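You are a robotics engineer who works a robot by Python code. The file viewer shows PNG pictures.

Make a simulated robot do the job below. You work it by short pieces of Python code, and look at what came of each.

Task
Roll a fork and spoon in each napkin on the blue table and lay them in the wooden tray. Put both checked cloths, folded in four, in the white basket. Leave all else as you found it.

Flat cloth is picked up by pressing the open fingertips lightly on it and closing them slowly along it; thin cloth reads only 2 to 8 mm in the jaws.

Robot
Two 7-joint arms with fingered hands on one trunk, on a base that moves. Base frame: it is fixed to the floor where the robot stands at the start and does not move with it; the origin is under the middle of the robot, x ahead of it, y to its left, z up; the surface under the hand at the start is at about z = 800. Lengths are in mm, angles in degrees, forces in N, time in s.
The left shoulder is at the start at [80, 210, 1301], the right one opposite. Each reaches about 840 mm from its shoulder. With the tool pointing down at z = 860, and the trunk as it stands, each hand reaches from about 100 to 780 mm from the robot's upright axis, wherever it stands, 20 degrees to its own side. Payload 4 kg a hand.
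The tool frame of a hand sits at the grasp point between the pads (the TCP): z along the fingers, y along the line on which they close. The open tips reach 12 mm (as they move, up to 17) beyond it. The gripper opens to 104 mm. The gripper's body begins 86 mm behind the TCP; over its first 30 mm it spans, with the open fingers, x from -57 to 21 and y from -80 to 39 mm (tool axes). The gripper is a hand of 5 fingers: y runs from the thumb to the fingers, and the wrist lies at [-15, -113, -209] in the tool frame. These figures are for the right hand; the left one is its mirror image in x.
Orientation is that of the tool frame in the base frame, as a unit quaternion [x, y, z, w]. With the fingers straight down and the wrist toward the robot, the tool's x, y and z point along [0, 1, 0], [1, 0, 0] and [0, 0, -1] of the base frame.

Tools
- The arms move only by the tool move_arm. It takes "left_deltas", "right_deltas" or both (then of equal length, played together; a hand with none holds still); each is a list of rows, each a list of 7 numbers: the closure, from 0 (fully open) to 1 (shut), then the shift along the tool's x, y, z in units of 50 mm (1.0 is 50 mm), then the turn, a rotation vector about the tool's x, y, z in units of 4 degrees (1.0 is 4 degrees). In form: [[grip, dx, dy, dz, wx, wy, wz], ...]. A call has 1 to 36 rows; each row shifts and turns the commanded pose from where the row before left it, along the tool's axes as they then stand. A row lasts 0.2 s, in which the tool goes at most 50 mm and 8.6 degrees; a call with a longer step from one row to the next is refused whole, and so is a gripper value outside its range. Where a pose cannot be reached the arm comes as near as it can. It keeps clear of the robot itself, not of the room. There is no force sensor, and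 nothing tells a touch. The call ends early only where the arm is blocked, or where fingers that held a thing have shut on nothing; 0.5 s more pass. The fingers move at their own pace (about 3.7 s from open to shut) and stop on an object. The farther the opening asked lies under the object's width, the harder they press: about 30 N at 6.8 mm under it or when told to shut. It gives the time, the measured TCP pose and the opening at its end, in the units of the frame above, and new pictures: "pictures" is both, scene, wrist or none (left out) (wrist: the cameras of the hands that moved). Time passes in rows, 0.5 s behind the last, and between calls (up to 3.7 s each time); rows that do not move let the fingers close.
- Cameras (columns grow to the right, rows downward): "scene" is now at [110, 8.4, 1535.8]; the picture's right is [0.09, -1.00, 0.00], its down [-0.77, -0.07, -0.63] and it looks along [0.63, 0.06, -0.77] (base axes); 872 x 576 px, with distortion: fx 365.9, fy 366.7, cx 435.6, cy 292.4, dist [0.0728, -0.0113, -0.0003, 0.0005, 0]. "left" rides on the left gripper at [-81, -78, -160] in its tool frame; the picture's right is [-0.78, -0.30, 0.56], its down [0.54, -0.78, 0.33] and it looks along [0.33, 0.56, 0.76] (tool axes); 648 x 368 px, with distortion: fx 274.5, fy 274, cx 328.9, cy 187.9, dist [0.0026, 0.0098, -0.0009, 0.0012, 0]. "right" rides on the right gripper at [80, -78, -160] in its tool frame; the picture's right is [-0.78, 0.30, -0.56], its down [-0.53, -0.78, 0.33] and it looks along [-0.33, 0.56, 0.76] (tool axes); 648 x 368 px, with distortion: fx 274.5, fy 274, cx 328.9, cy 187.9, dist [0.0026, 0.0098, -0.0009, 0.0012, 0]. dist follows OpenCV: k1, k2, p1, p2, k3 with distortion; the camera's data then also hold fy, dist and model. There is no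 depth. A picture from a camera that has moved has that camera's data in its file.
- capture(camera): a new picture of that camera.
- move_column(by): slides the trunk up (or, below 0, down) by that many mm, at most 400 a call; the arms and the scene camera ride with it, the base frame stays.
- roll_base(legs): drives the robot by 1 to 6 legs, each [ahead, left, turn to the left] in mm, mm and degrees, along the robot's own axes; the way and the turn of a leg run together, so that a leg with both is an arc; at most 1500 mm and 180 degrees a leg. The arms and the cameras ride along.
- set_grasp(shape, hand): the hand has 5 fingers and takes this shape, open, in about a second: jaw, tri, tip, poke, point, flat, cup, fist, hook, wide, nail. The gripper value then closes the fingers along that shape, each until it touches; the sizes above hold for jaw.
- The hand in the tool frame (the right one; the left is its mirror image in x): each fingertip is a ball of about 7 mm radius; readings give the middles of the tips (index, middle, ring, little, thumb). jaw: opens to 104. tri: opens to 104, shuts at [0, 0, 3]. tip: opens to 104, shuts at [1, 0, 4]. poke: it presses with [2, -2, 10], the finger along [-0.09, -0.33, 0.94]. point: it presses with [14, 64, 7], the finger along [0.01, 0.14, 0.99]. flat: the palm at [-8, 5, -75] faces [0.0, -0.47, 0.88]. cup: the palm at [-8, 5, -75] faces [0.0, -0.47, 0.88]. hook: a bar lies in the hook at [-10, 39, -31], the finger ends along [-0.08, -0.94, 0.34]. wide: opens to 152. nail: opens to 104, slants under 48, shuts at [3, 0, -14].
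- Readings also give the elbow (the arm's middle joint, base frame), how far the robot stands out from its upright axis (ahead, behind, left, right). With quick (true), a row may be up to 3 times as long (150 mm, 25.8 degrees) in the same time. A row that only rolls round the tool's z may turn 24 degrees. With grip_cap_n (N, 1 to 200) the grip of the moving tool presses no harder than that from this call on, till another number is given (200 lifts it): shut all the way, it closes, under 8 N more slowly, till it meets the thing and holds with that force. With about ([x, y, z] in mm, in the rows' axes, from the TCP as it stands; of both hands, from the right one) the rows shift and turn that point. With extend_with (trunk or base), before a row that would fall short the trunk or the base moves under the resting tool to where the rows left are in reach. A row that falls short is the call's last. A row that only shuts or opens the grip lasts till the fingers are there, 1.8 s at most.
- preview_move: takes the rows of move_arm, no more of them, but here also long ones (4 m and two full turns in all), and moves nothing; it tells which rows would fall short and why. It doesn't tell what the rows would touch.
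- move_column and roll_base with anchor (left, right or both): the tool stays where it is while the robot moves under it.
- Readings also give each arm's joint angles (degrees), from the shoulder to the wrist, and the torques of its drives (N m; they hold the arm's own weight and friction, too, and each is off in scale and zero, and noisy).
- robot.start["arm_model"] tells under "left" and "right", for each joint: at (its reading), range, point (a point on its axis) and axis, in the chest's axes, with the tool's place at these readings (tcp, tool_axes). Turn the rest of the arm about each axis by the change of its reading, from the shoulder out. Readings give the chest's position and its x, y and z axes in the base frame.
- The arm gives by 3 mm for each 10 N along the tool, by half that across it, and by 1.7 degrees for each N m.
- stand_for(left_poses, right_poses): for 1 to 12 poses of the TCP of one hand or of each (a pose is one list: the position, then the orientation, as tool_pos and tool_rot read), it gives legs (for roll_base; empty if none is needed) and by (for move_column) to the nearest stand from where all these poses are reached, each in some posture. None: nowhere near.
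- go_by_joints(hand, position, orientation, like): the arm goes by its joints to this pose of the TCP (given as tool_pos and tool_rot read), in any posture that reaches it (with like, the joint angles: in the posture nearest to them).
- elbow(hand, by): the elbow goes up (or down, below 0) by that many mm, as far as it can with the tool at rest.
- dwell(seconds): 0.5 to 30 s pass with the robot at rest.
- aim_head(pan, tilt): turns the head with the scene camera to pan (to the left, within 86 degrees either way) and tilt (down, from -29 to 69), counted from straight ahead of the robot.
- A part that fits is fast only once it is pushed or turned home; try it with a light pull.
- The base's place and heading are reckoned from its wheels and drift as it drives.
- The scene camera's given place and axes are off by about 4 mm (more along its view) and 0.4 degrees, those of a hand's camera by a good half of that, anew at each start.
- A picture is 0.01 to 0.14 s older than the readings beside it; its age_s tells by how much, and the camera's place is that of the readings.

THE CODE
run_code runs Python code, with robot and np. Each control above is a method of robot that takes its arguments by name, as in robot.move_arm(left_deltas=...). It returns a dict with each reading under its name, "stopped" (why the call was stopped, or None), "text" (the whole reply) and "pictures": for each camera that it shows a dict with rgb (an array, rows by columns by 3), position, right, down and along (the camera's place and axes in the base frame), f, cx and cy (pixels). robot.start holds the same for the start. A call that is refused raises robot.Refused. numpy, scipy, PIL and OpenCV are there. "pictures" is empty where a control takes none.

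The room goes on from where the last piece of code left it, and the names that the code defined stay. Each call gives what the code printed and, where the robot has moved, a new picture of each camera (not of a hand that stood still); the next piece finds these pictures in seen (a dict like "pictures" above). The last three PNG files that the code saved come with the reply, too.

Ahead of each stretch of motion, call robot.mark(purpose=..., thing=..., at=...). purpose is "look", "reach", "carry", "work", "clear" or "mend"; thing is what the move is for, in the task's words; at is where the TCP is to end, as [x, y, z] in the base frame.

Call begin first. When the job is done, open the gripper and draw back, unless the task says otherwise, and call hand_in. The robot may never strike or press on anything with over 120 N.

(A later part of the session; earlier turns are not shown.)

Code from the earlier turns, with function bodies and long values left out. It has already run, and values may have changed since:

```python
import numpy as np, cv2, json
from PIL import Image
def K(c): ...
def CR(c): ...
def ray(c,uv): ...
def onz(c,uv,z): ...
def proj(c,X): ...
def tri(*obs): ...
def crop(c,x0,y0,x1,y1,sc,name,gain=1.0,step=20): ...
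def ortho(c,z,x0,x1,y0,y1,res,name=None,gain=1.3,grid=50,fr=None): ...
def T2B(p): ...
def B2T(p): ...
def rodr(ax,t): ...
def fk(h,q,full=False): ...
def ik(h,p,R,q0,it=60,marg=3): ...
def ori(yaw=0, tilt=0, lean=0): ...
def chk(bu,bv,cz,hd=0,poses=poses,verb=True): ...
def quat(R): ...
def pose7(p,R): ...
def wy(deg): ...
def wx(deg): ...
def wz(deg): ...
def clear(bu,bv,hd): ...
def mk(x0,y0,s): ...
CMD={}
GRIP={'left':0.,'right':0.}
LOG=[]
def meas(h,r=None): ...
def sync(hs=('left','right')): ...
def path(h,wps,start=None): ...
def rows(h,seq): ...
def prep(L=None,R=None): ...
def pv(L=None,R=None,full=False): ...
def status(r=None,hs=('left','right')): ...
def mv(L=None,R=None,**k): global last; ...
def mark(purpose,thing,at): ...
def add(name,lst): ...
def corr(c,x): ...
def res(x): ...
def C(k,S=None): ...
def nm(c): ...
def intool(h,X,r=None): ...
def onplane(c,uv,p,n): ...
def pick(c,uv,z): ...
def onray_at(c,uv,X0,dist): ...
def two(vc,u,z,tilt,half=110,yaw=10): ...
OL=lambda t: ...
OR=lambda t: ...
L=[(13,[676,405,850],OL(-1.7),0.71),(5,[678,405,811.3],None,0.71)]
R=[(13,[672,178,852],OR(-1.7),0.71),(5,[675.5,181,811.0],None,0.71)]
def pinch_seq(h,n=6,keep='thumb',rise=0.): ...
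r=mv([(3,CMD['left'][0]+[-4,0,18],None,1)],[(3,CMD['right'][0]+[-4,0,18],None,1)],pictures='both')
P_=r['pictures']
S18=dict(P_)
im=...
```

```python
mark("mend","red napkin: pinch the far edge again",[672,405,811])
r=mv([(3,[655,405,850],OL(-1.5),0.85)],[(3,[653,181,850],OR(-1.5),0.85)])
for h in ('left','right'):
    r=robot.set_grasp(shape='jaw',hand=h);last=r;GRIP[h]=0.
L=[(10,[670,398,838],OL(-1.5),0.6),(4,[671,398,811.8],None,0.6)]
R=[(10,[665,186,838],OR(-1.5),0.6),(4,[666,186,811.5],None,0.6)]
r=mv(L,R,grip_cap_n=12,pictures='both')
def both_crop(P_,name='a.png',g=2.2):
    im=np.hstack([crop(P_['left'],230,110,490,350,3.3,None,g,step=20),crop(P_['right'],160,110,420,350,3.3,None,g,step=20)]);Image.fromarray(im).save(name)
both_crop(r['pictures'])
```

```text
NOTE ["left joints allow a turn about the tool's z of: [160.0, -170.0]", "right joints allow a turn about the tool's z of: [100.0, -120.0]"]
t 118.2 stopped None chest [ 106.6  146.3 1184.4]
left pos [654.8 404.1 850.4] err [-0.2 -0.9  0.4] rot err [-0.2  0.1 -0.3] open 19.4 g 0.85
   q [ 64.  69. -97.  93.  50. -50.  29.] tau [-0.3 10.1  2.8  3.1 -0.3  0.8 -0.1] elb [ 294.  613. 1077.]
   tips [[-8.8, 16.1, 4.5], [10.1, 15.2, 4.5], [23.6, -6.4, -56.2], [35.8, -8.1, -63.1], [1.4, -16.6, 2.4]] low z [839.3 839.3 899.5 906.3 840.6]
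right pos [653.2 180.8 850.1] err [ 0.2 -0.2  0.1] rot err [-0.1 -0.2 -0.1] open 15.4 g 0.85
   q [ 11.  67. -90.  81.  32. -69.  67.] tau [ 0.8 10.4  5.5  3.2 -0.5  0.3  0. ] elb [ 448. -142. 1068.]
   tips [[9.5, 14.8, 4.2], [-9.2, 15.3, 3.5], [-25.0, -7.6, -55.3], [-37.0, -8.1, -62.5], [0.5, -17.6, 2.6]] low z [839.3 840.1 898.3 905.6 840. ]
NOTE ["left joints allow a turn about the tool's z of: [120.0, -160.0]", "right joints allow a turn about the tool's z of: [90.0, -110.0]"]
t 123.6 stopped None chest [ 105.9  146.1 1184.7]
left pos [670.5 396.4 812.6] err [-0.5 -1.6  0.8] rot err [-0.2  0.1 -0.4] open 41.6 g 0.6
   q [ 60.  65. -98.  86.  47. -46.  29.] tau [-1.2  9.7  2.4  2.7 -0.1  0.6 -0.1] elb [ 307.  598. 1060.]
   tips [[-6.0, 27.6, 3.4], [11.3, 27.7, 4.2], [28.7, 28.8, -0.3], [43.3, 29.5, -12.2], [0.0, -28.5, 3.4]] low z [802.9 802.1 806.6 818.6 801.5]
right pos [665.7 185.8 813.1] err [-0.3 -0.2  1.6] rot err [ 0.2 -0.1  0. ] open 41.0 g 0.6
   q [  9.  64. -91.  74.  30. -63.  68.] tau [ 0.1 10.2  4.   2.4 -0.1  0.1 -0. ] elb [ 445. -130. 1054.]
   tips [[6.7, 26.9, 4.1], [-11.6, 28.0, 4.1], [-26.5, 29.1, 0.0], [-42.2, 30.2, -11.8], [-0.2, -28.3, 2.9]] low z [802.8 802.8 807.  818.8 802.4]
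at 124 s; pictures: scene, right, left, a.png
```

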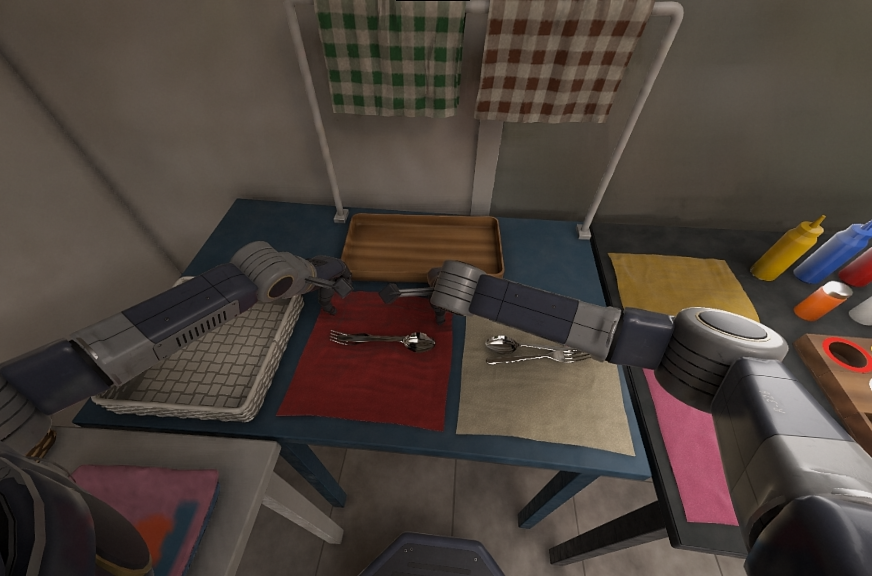

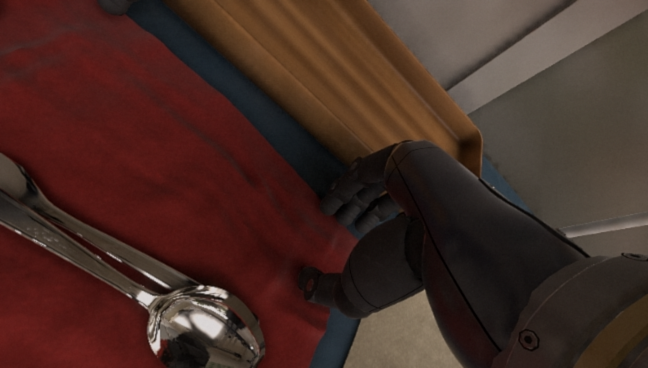

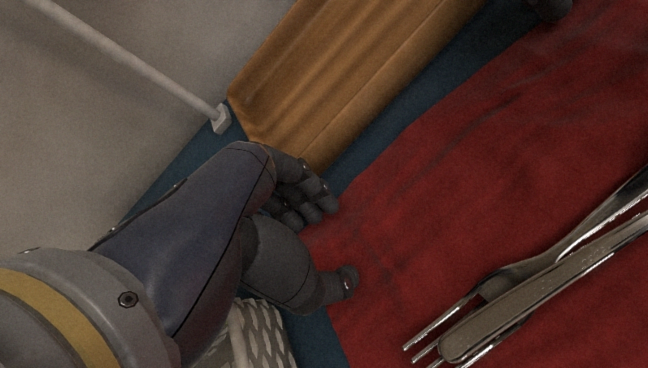

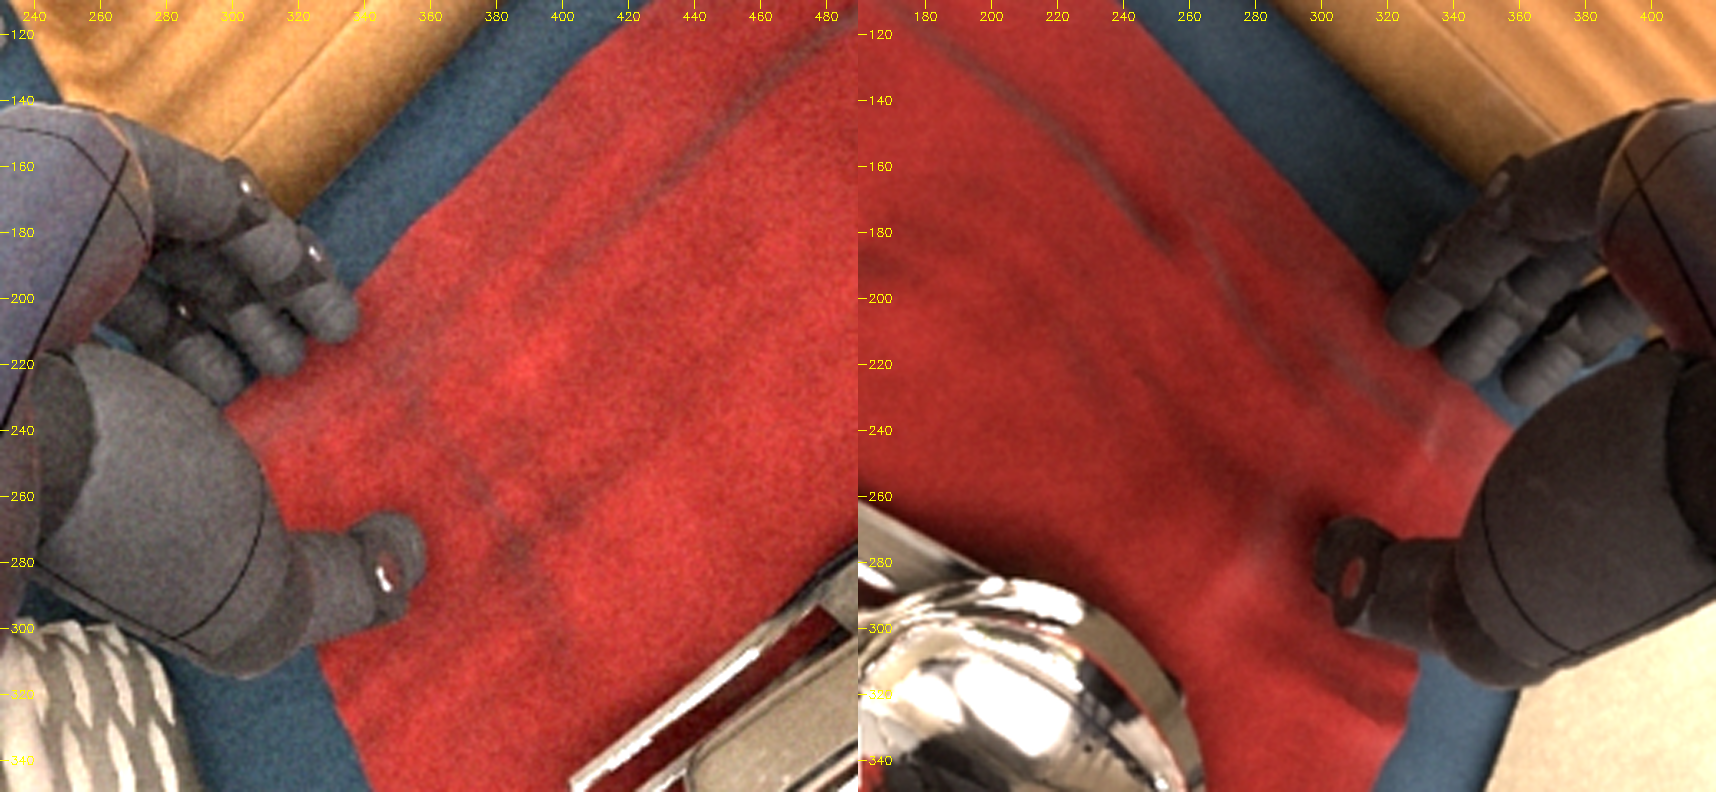

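```python
def tipsT(h,r=None):
    r=r or last;p,Rm=meas(h,r);return np.array(r[h+'_fingertips'])@Rm.T+p
def two_ortho(P_,z,u0,u1,vl,vr,w=160,res=0.2,name='b.png',g=2.2):
    ims=[]
    for h,vc in (('left',vl),('right',vr)):
        im=ortho(C(h,P_),z,u0,u1,vc-w/2,vc+w/2,res,None,gain=g,grid=20,fr=T2B)
        for t in tipsT(h): cv2.circle(im,(int((vc+w/2-t[1])/res),int((u1-t[0])/res)),4,(0,255,0),-1)
        ims.append(im)
    Image.fromarray(np.hstack(ims)).save(name)
two_ortho(r['pictures'],803,600,740,380,200,name='c.png')
def close_seq(h,g1,n,keep='thumb'):
    p,Rm=CMD[h];g0=GRIP[h];w=104*(g1-g0);y=Rm[:,1].copy();y[2]=0;y/=np.linalg.norm(y)
    s={'thumb':-1,'fingers':1,None:0}[keep]
    return [(p+s*y*(w/2)*i/n,Rm,g0+(g1-g0)*i/n) for i in range(1,n+1)]
mark("work","red napkin: gather the far edge",[650,400,812])
r=mv(close_seq('left',0.8,5),close_seq('right',0.8,5),pictures='both')
both_crop(r['pictures']);two_ortho(r['pictures'],803,600,740,380,200)
```

```text
NOTE ["left joints allow a turn about the tool's z of: [130.0, -180.0]", "right joints allow a turn about the tool's z of: [90.0, -120.0]"]
t 125.1 stopped None chest [ 106.5  146.3 1184.5]
left pos [660.3 398.4 812. ] err [-0.4 -1.4  0.2] rot err [-0.2  0.1 -0.2] open 23.8 g 0.8
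   q [ 62.  64. -99.  88.  46. -46.  29.] tau [-1.  10.   2.7  3.1 -0.2  0.7 -0.1] elb [ 298.  602. 1058.]
   tips [[-6.0, 17.1, 3.5], [11.0, 19.9, 2.6], [28.0, 17.1, 0.6], [43.1, 18.8, -11.3], [-0.1, -15.2, 2.8]] low z [801.9 802.9 804.8 816.8 801.8]
right pos [655.5 184.6 812. ] err [-0.3  0.4  0.5] rot err [ 0.2 -0.1 -0.1] open 24.3 g 0.8
   q [ 10.  63. -92.  76.  28. -64.  69.] tau [ 0.5 10.6  4.8  2.9 -0.6  0.3  0.1] elb [ 442. -135. 1051.]
   tips [[6.4, 18.1, 3.1], [-11.2, 17.3, 3.6], [-26.5, 14.7, -0.1], [-43.0, 17.1, -12.5], [0.2, -15.7, 1.9]] low z [802.4 801.9 805.6 818.  802.7]
at 125 s; pictures: scene, right, left, c.png, a.png, b.png
```

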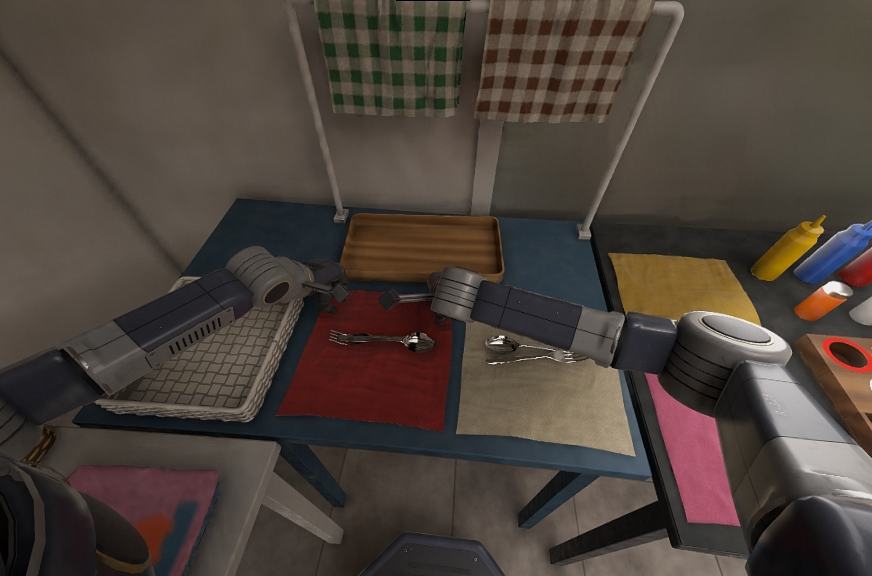

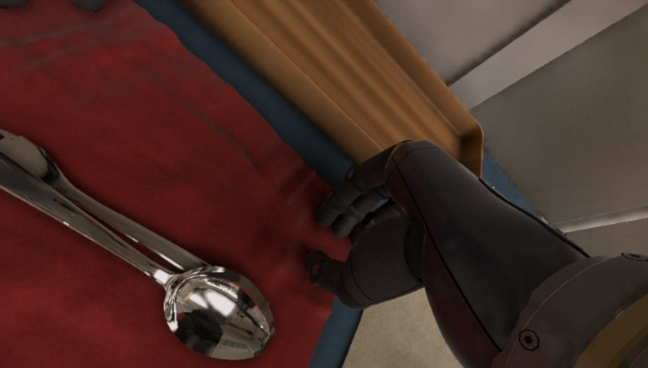

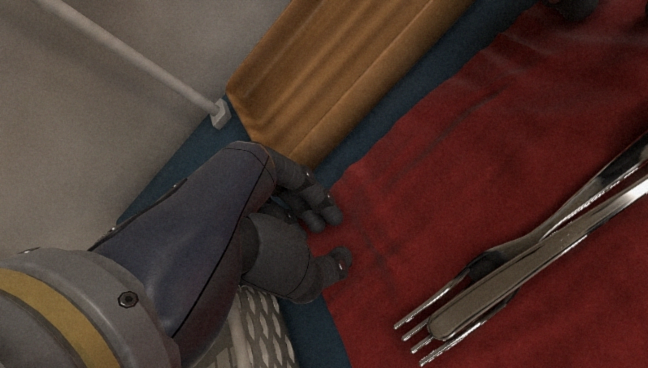

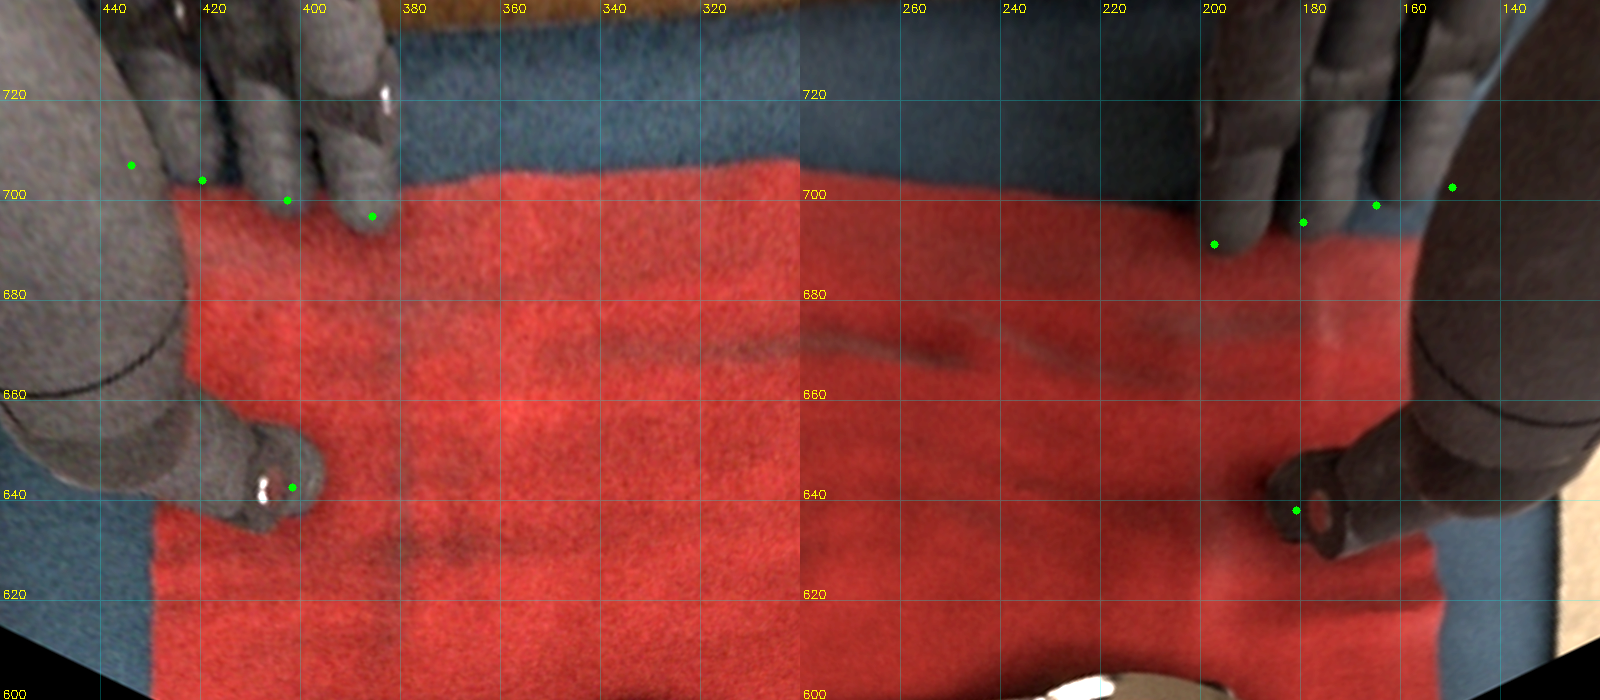

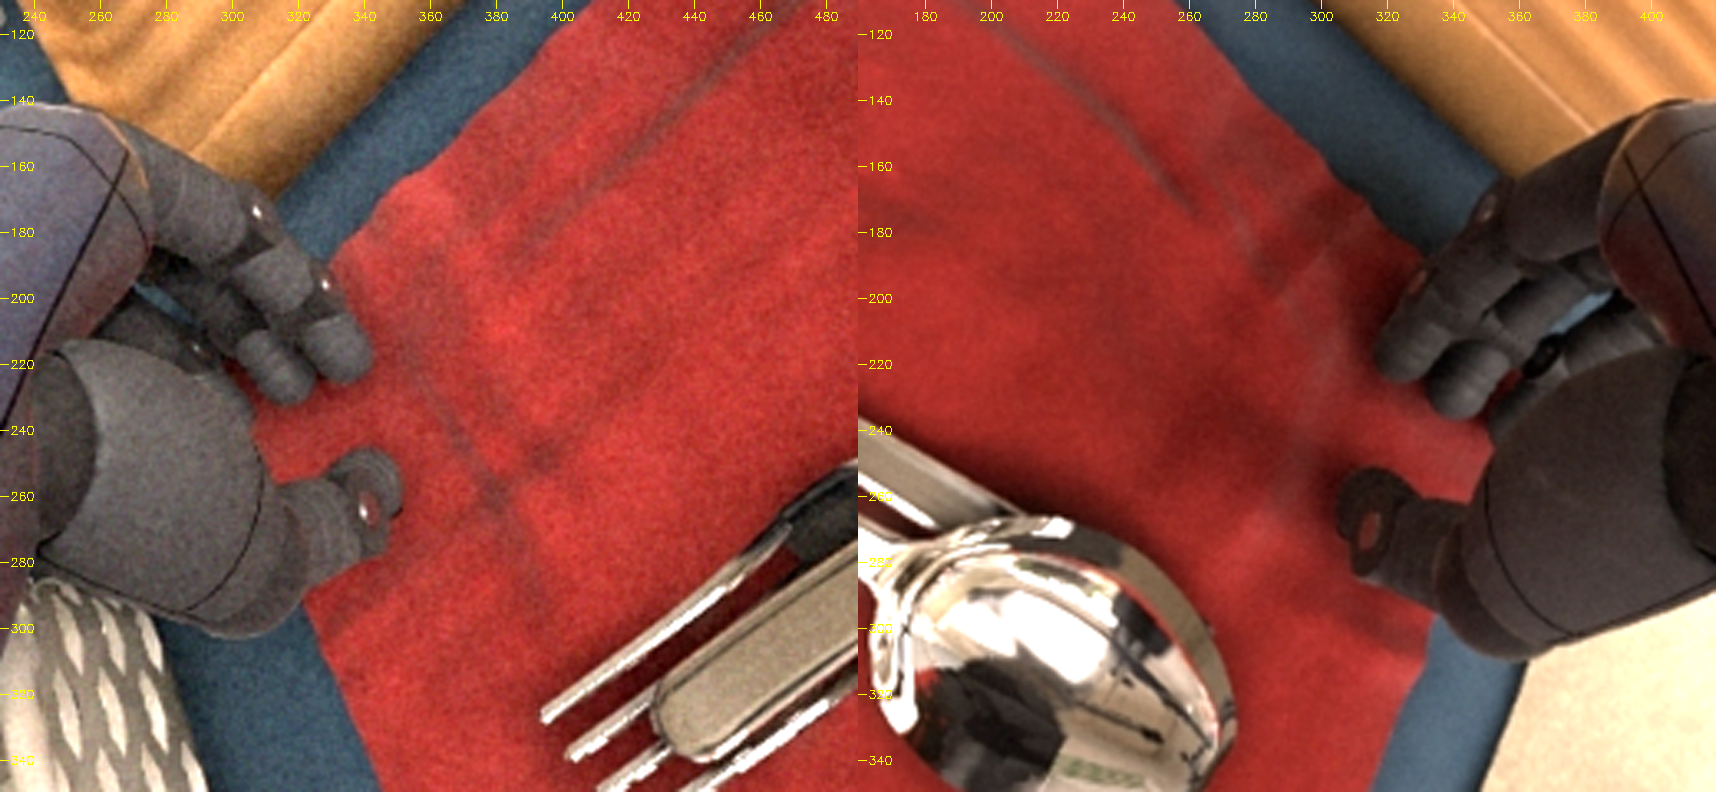

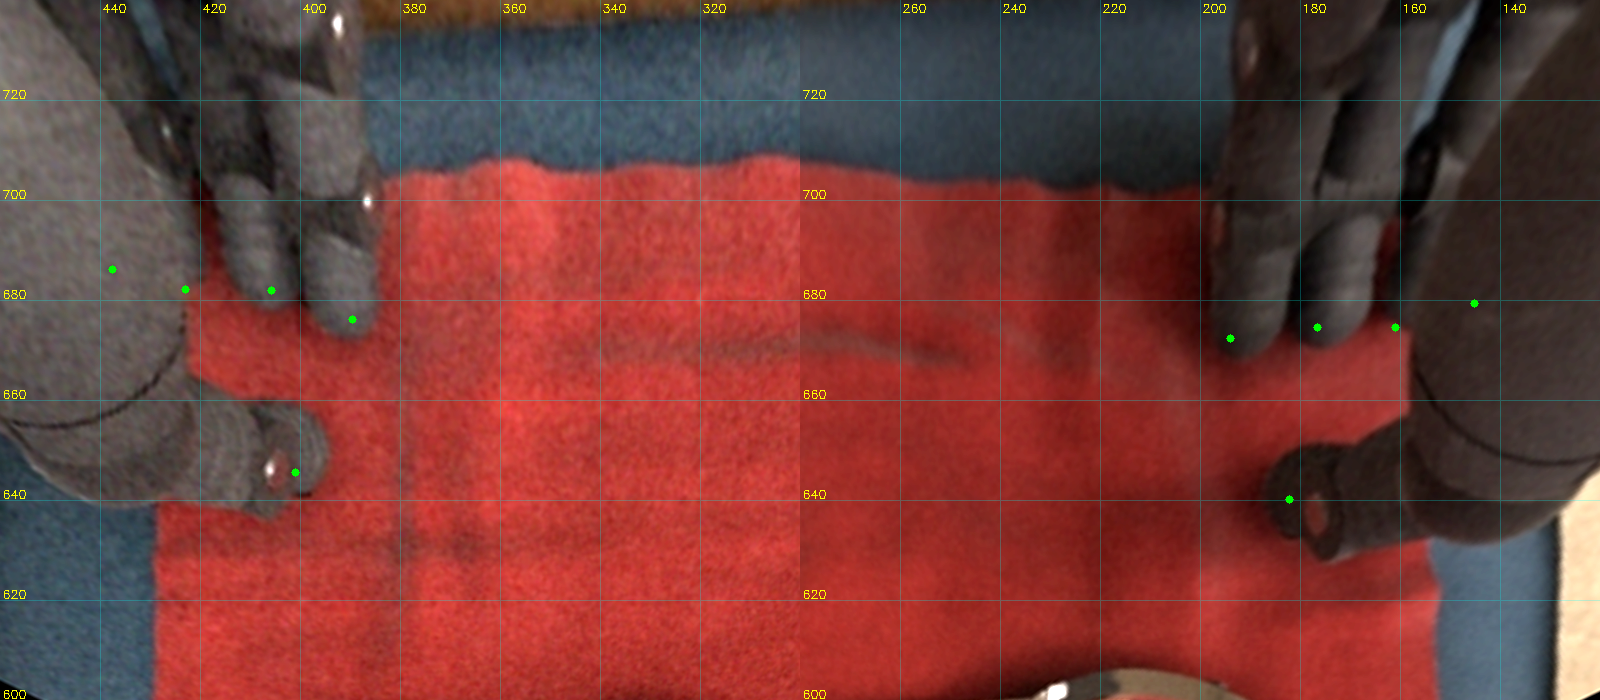

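```python
r=mv([(2,CMD['left'][0]+[0,0,-4],None,None)],[(2,CMD['right'][0]+[0,0,-4],None,None)])
r=mv(close_seq('left',0.92,3),close_seq('right',0.92,3),grip_cap_n=25,pictures='both')
both_crop(r['pictures']);two_ortho(r['pictures'],803,600,740,380,200)
```

```text
NOTE ["left joints allow a turn about the tool's z of: [130.0, -180.0]", "right joints allow a turn about the tool's z of: [90.0, -120.0]"]
t 126.0 stopped None chest [ 104.8  145.8 1184.8]
left pos [660.6 398.4 812. ] err [-0.2 -1.5  4.2] rot err [-0.2 -0.  -0.3] open 22.1 g 0.8
   q [ 62.  64. -99.  88.  46. -46.  29.] tau [-1.2  8.7  1.2  1.8 -0.1  0.2 -0.2] elb [ 298.  602. 1057.]
   tips [[-6.0, 16.3, 4.0], [10.5, 17.8, 3.1], [28.3, 16.0, 0.0], [42.7, 18.1, -12.1], [-0.5, -16.3, 2.1]] low z [801.4 802.4 805.5 817.7 802.5]
right pos [656.2 184.2 811.5] err [0.4 0.  4. ] rot err [ 0.3 -0.3 -0.1] open 19.2 g 0.8
   q [ 10.  63. -92.  76.  28. -64.  69.] tau [ 0.5  8.4  2.7  2.1  0.2 -0.3 -0.1] elb [ 441. -135. 1050.]
   tips [[6.1, 17.1, 4.0], [-11.6, 16.8, 3.7], [-27.9, 18.0, -0.6], [-43.3, 20.5, -12.0], [0.1, -12.4, 1.7]] low z [801.1 801.3 805.7 817.2 802.4]
NOTE ["left joints allow a turn about the tool's z of: [150.0, -180.0]", "right joints allow a turn about the tool's z of: [100.0, -120.0]"]
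t 127.1 stopped None chest [ 105.6  145.8 1184.9]
left pos [654.6 399.4 810.5] err [-0.  -1.5  2.7] rot err [-0.2 -0.2 -0.3] open 8.6 g 0.92
   q [  63.   64. -100.   89.   45.  -46.   30.] tau [-0.3  8.4  1.5  2.8 -0.1  0.2 -0.1] elb [ 292.  604. 1055.]
   tips [[-7.2, 10.4, 2.6], [10.8, 8.5, 1.9], [27.8, 8.5, 0.1], [42.6, 10.2, -12.5], [0.1, 1.9, -3.1]] low z [801.2 801.9 803.7 816.4 806.7]
right pos [650.7 182.5 810.2] err [ 1.1 -0.6  2.7] rot err [ 0.3 -0.4 -0.1] open 10.8 g 0.92
   q [ 11.  63. -93.  77.  28. -64.  70.] tau [-0.   8.7  3.3  2.8  0.1  0.   0. ] elb [ 441. -138. 1051.]
   tips [[6.3, 8.2, 2.1], [-11.0, 7.7, 1.0], [-26.5, 8.6, 0.9], [-41.5, 10.9, -12.1], [-0.3, 4.7, -4.2]] low z [801.4 802.5 802.6 815.7 807.6]
at 127 s; pictures: scene, right, left, a.png, b.png
```

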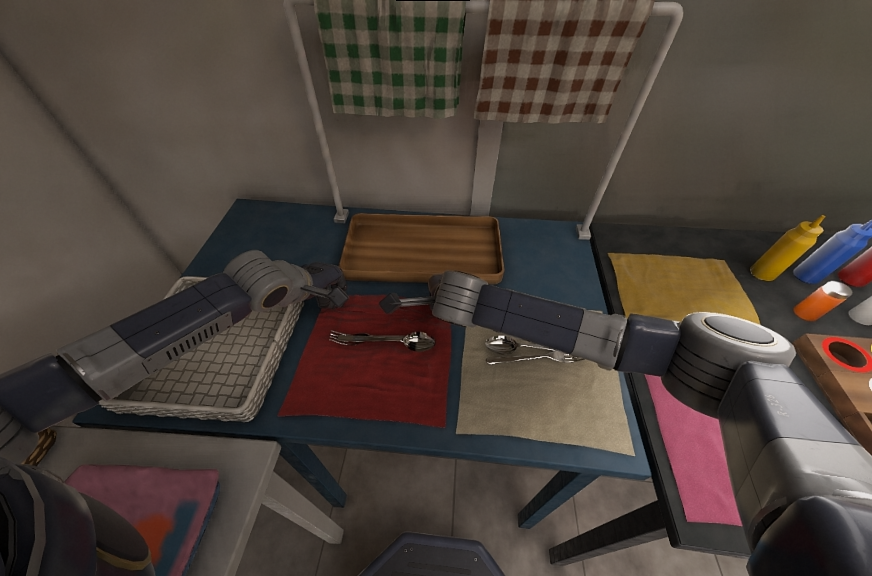

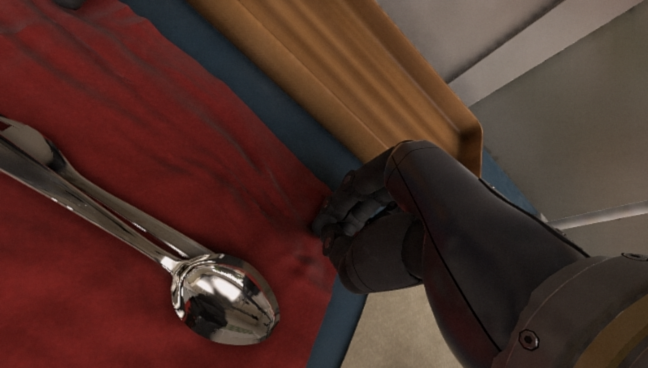

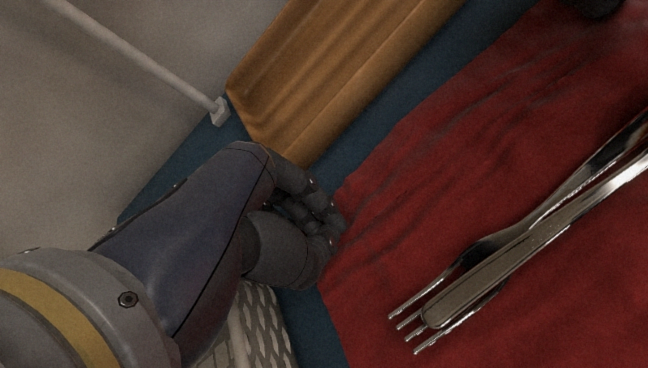

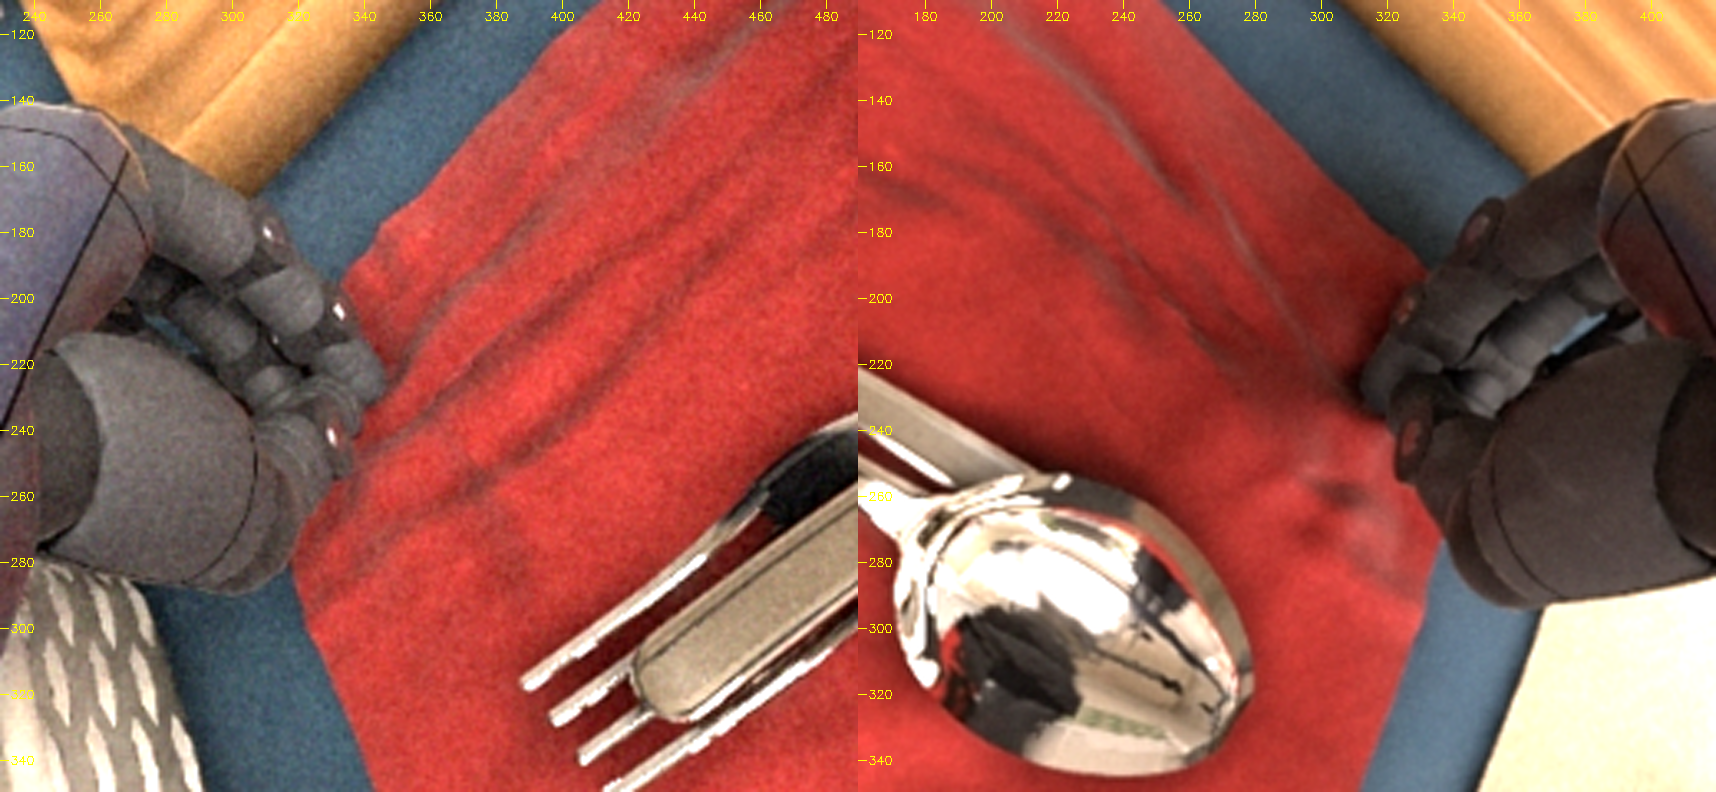

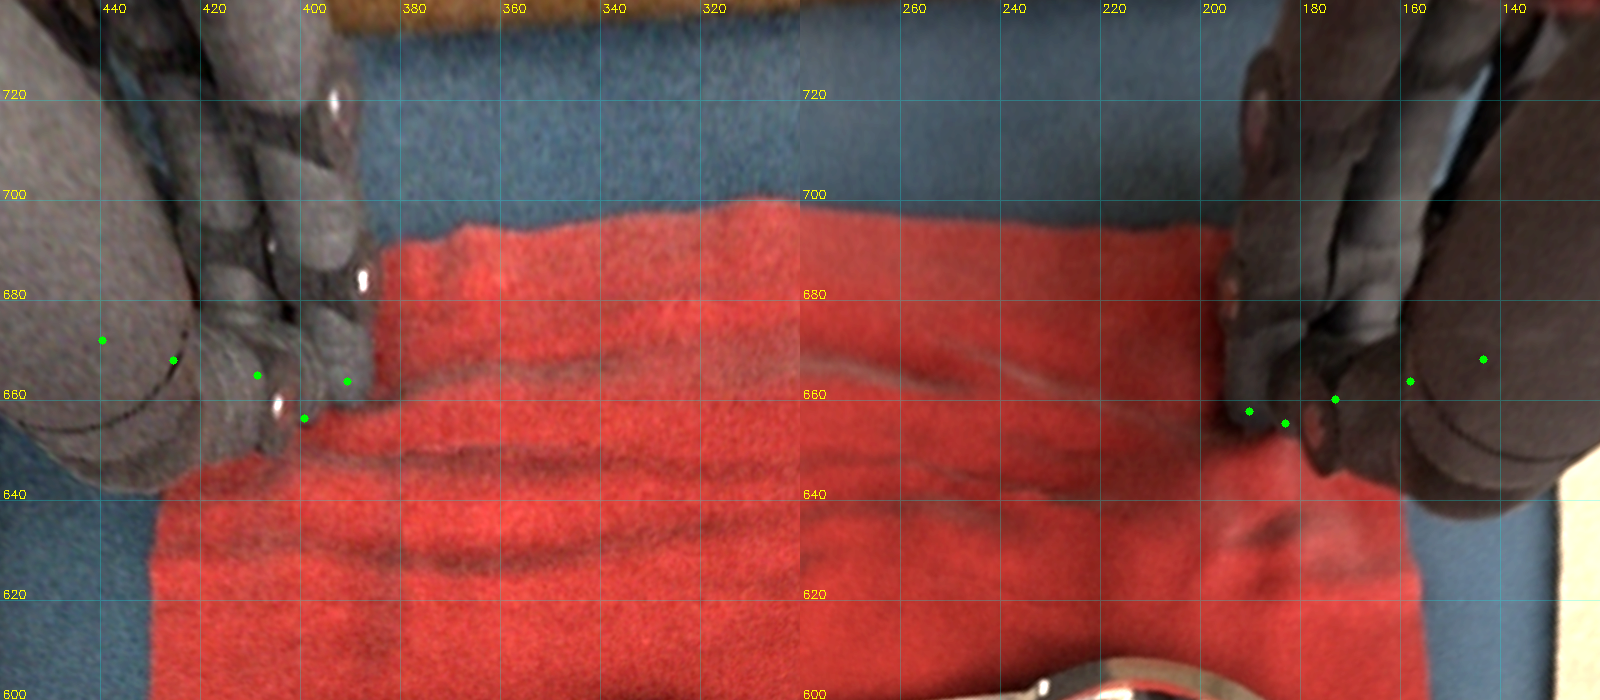

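```python
r=mv([(1,None,None,1),(3,CMD['left'][0]+[-3,0,22],None,1)],[(1,None,None,1),(3,CMD['right'][0]+[-3,0,22],None,1)],grip_cap_n=15,pictures='both')
both_crop(r['pictures']);ortho(C('scene',r['pictures']),803,400,760,100,480,0.35,'b.png',gain=2.2,grid=20,fr=T2B);
```

```text
NOTE ["left joints allow a turn about the tool's z of: [160.0, -170.0]", "right joints allow a turn about the tool's z of: [100.0, -130.0]", 'stopped in row 4 (right hand): the held thing left the tool; the commanded pose is now the measured one']
t 129.4 stopped stopped in row 4 (right hand): the held thing left the tool; the commanded pose is now the measured one chest [ 106.4  146.2 1184.1]
left pos [651.3 399.5 830.5] err [-0.3 -1.4  0.7] rot err [-0.2  0.1 -0.2] open 0.0 g 1.0
   q [ 64.  66. -99.  92.  47. -48.  30.] tau [-1.1 10.1  2.9  3.2 -0.2  0.7  0. ] elb [ 292.  610. 1067.]
   tips [[-7.3, 5.5, 5.6], [11.0, 4.9, 4.1], [28.4, 1.0, 0.1], [42.3, 1.6, -11.8], [1.9, -4.5, 3.3]] low z [818.  819.5 823.5 835.4 820.1]
right pos [646.  182.7 830.1] err [-0.6 -0.4  0.6] rot err [ 0.2 -0.1  0. ] open 0.0 g 1.0
   q [ 12.  65. -92.  80.  29. -67.  69.] tau [ 0.8 11.2  5.3  3.2 -0.5  0.1  0.1] elb [ 444. -141. 1058.]
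   tips [[6.8, 4.0, 5.6], [-12.5, 1.5, 4.8], [-26.8, 0.6, -0.4], [-43.1, 2.5, -12.5], [-1.8, -5.4, 3.8]] low z [817.6 818.4 823.6 835.7 819.2]
STOPPED - resync
at 129 s; pictures: scene, right, left, a.png, b.png
```

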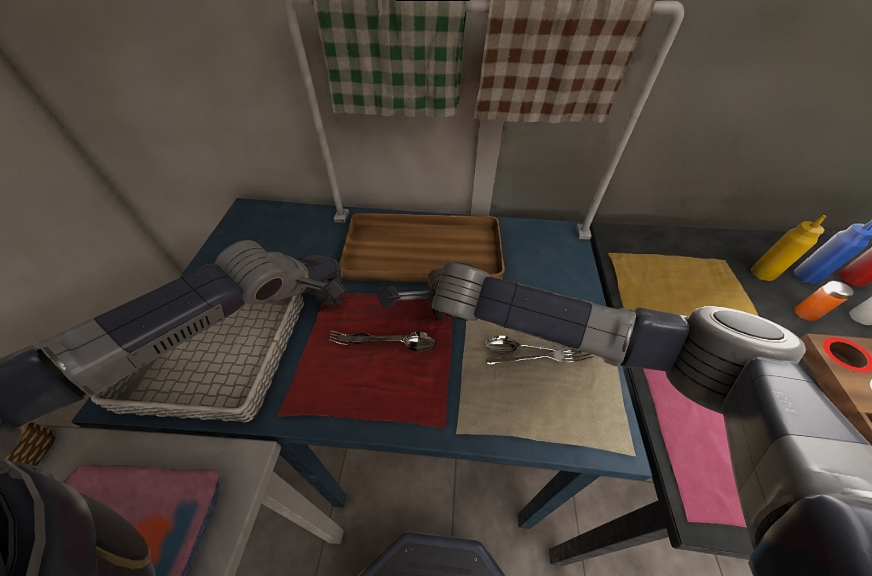

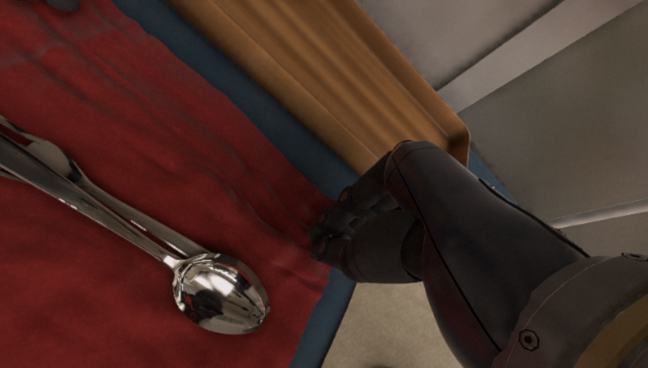

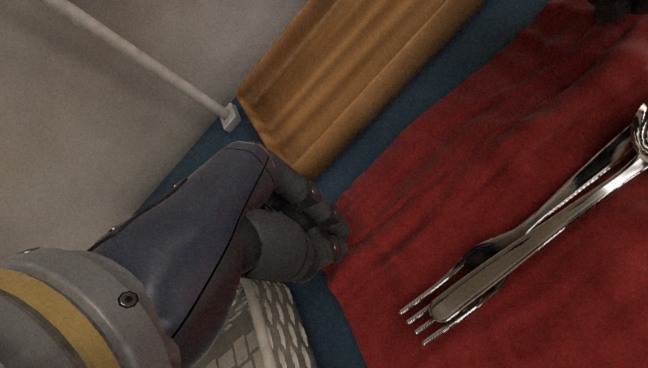

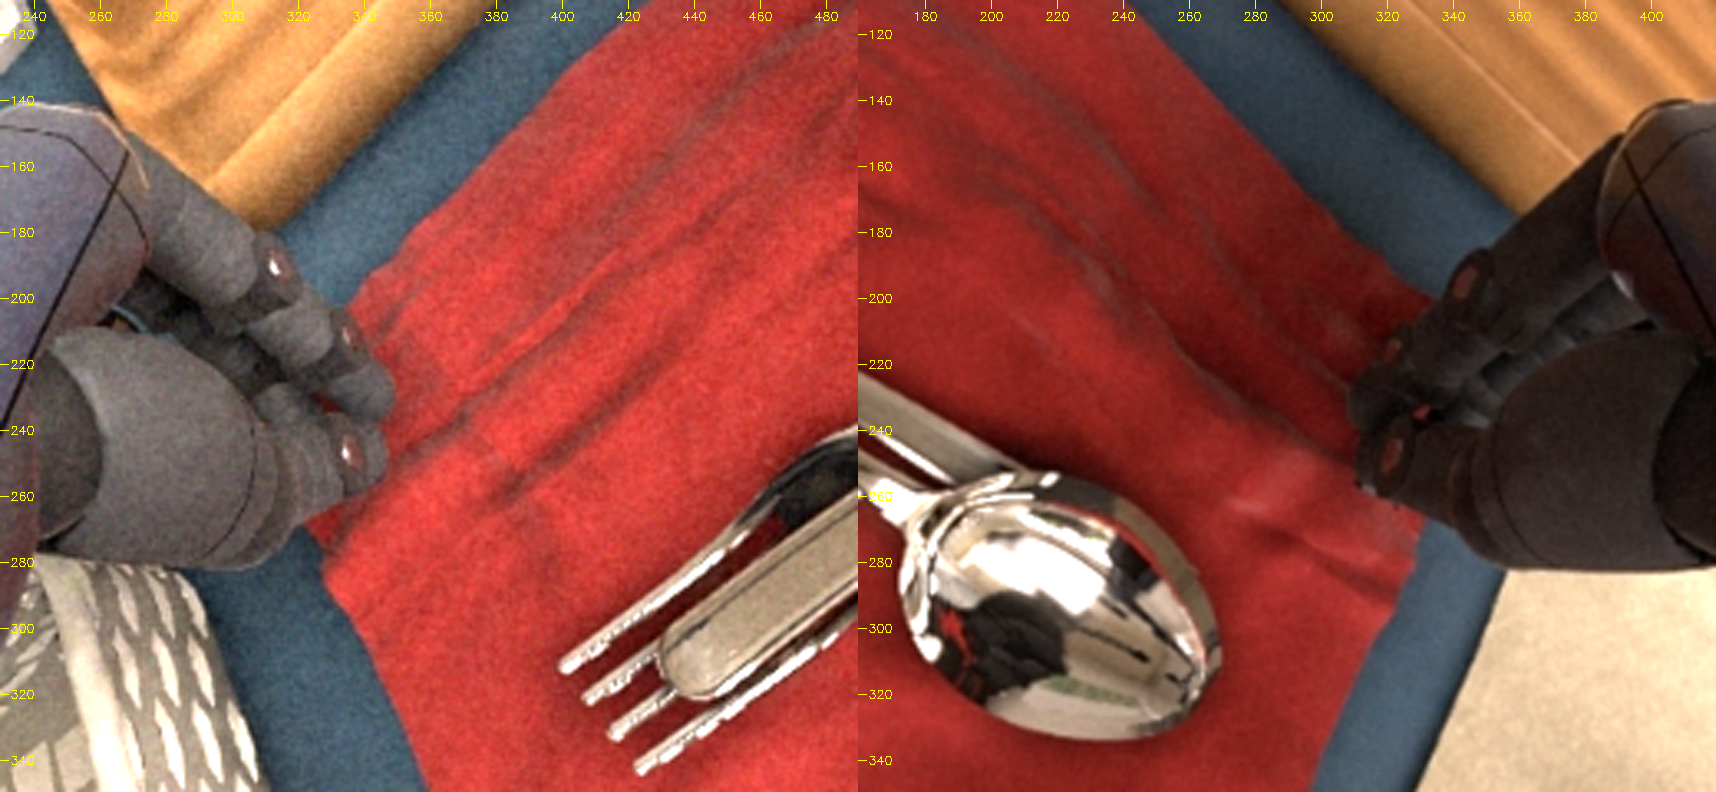

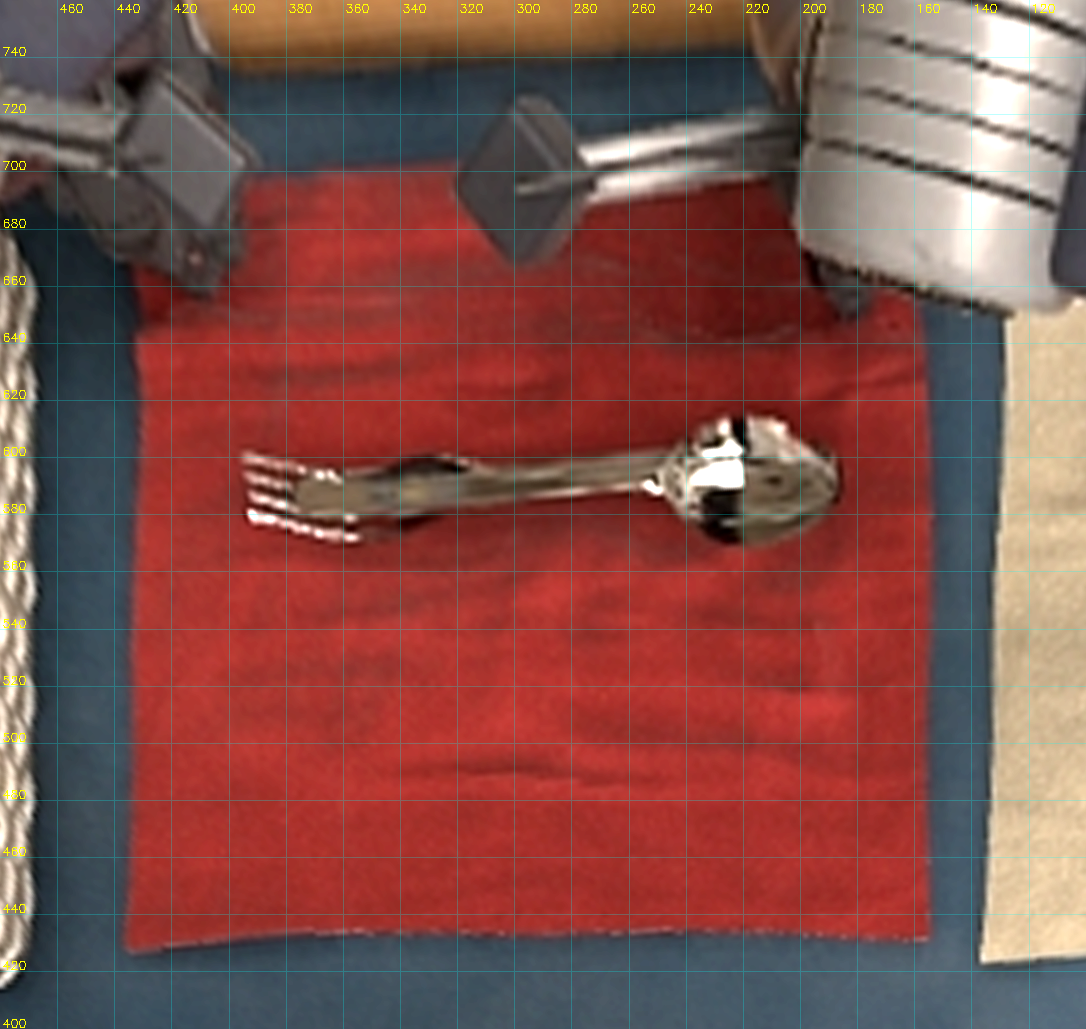

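```python
mark("mend","red napkin: pinch the far edge with a wider bite",[662,398,810])
L=[(8,[660,398,826],OL(-1),0.54),(3,[661,398,809.3],None,0.54)]
R=[(8,[655,186,826],OR(-1),0.54),(3,[656,186,809.2],None,0.54)]
r=mv(L,R,grip_cap_n=20,pictures='both')
two_ortho(r['pictures'],802,600,740,380,200,name='c.png')
```

```text
NOTE ["left joints allow a turn about the tool's z of: [130.0, -170.0]", "right joints allow a turn about the tool's z of: [90.0, -110.0]"]
t 132.8 stopped None chest [ 104.9  145.8 1184.4]
left pos [660.6 397.2 812.4] err [-0.4 -0.8  3.1] rot err [ 0.3  0.3 -0.3] open 46.2 g 0.54
   q [ 61.  65. -99.  88.  47. -47.  29.] tau [-1.1  8.8  1.4  2.  -0.1  0.3 -0.1] elb [ 302.  601. 1059.]
   tips [[-5.3, 30.2, 4.1], [11.2, 31.8, 4.1], [28.2, 31.7, 0.1], [43.5, 34.5, -11.7], [1.0, -32.5, 3.1]] low z [801.6 801.7 805.9 817.8 801.9]
right pos [655.8 185.8 812.4] err [-0.2 -0.2  3.2] rot err [ 0.1  0.1 -0.1] open 46.4 g 0.54
   q [ 10.  64. -91.  75.  29. -64.  68.] tau [ 0.   9.7  3.4  2.1 -0.2 -0.  -0.1] elb [ 442. -132. 1051.]
   tips [[5.9, 31.5, 3.8], [-11.2, 30.8, 4.4], [-26.7, 32.0, 0.2], [-42.7, 33.6, -12.4], [-1.3, -31.9, 3.1]] low z [802.1 801.5 805.7 818.4 801.8]
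at 133 s; pictures: scene, right, left, c.png
```

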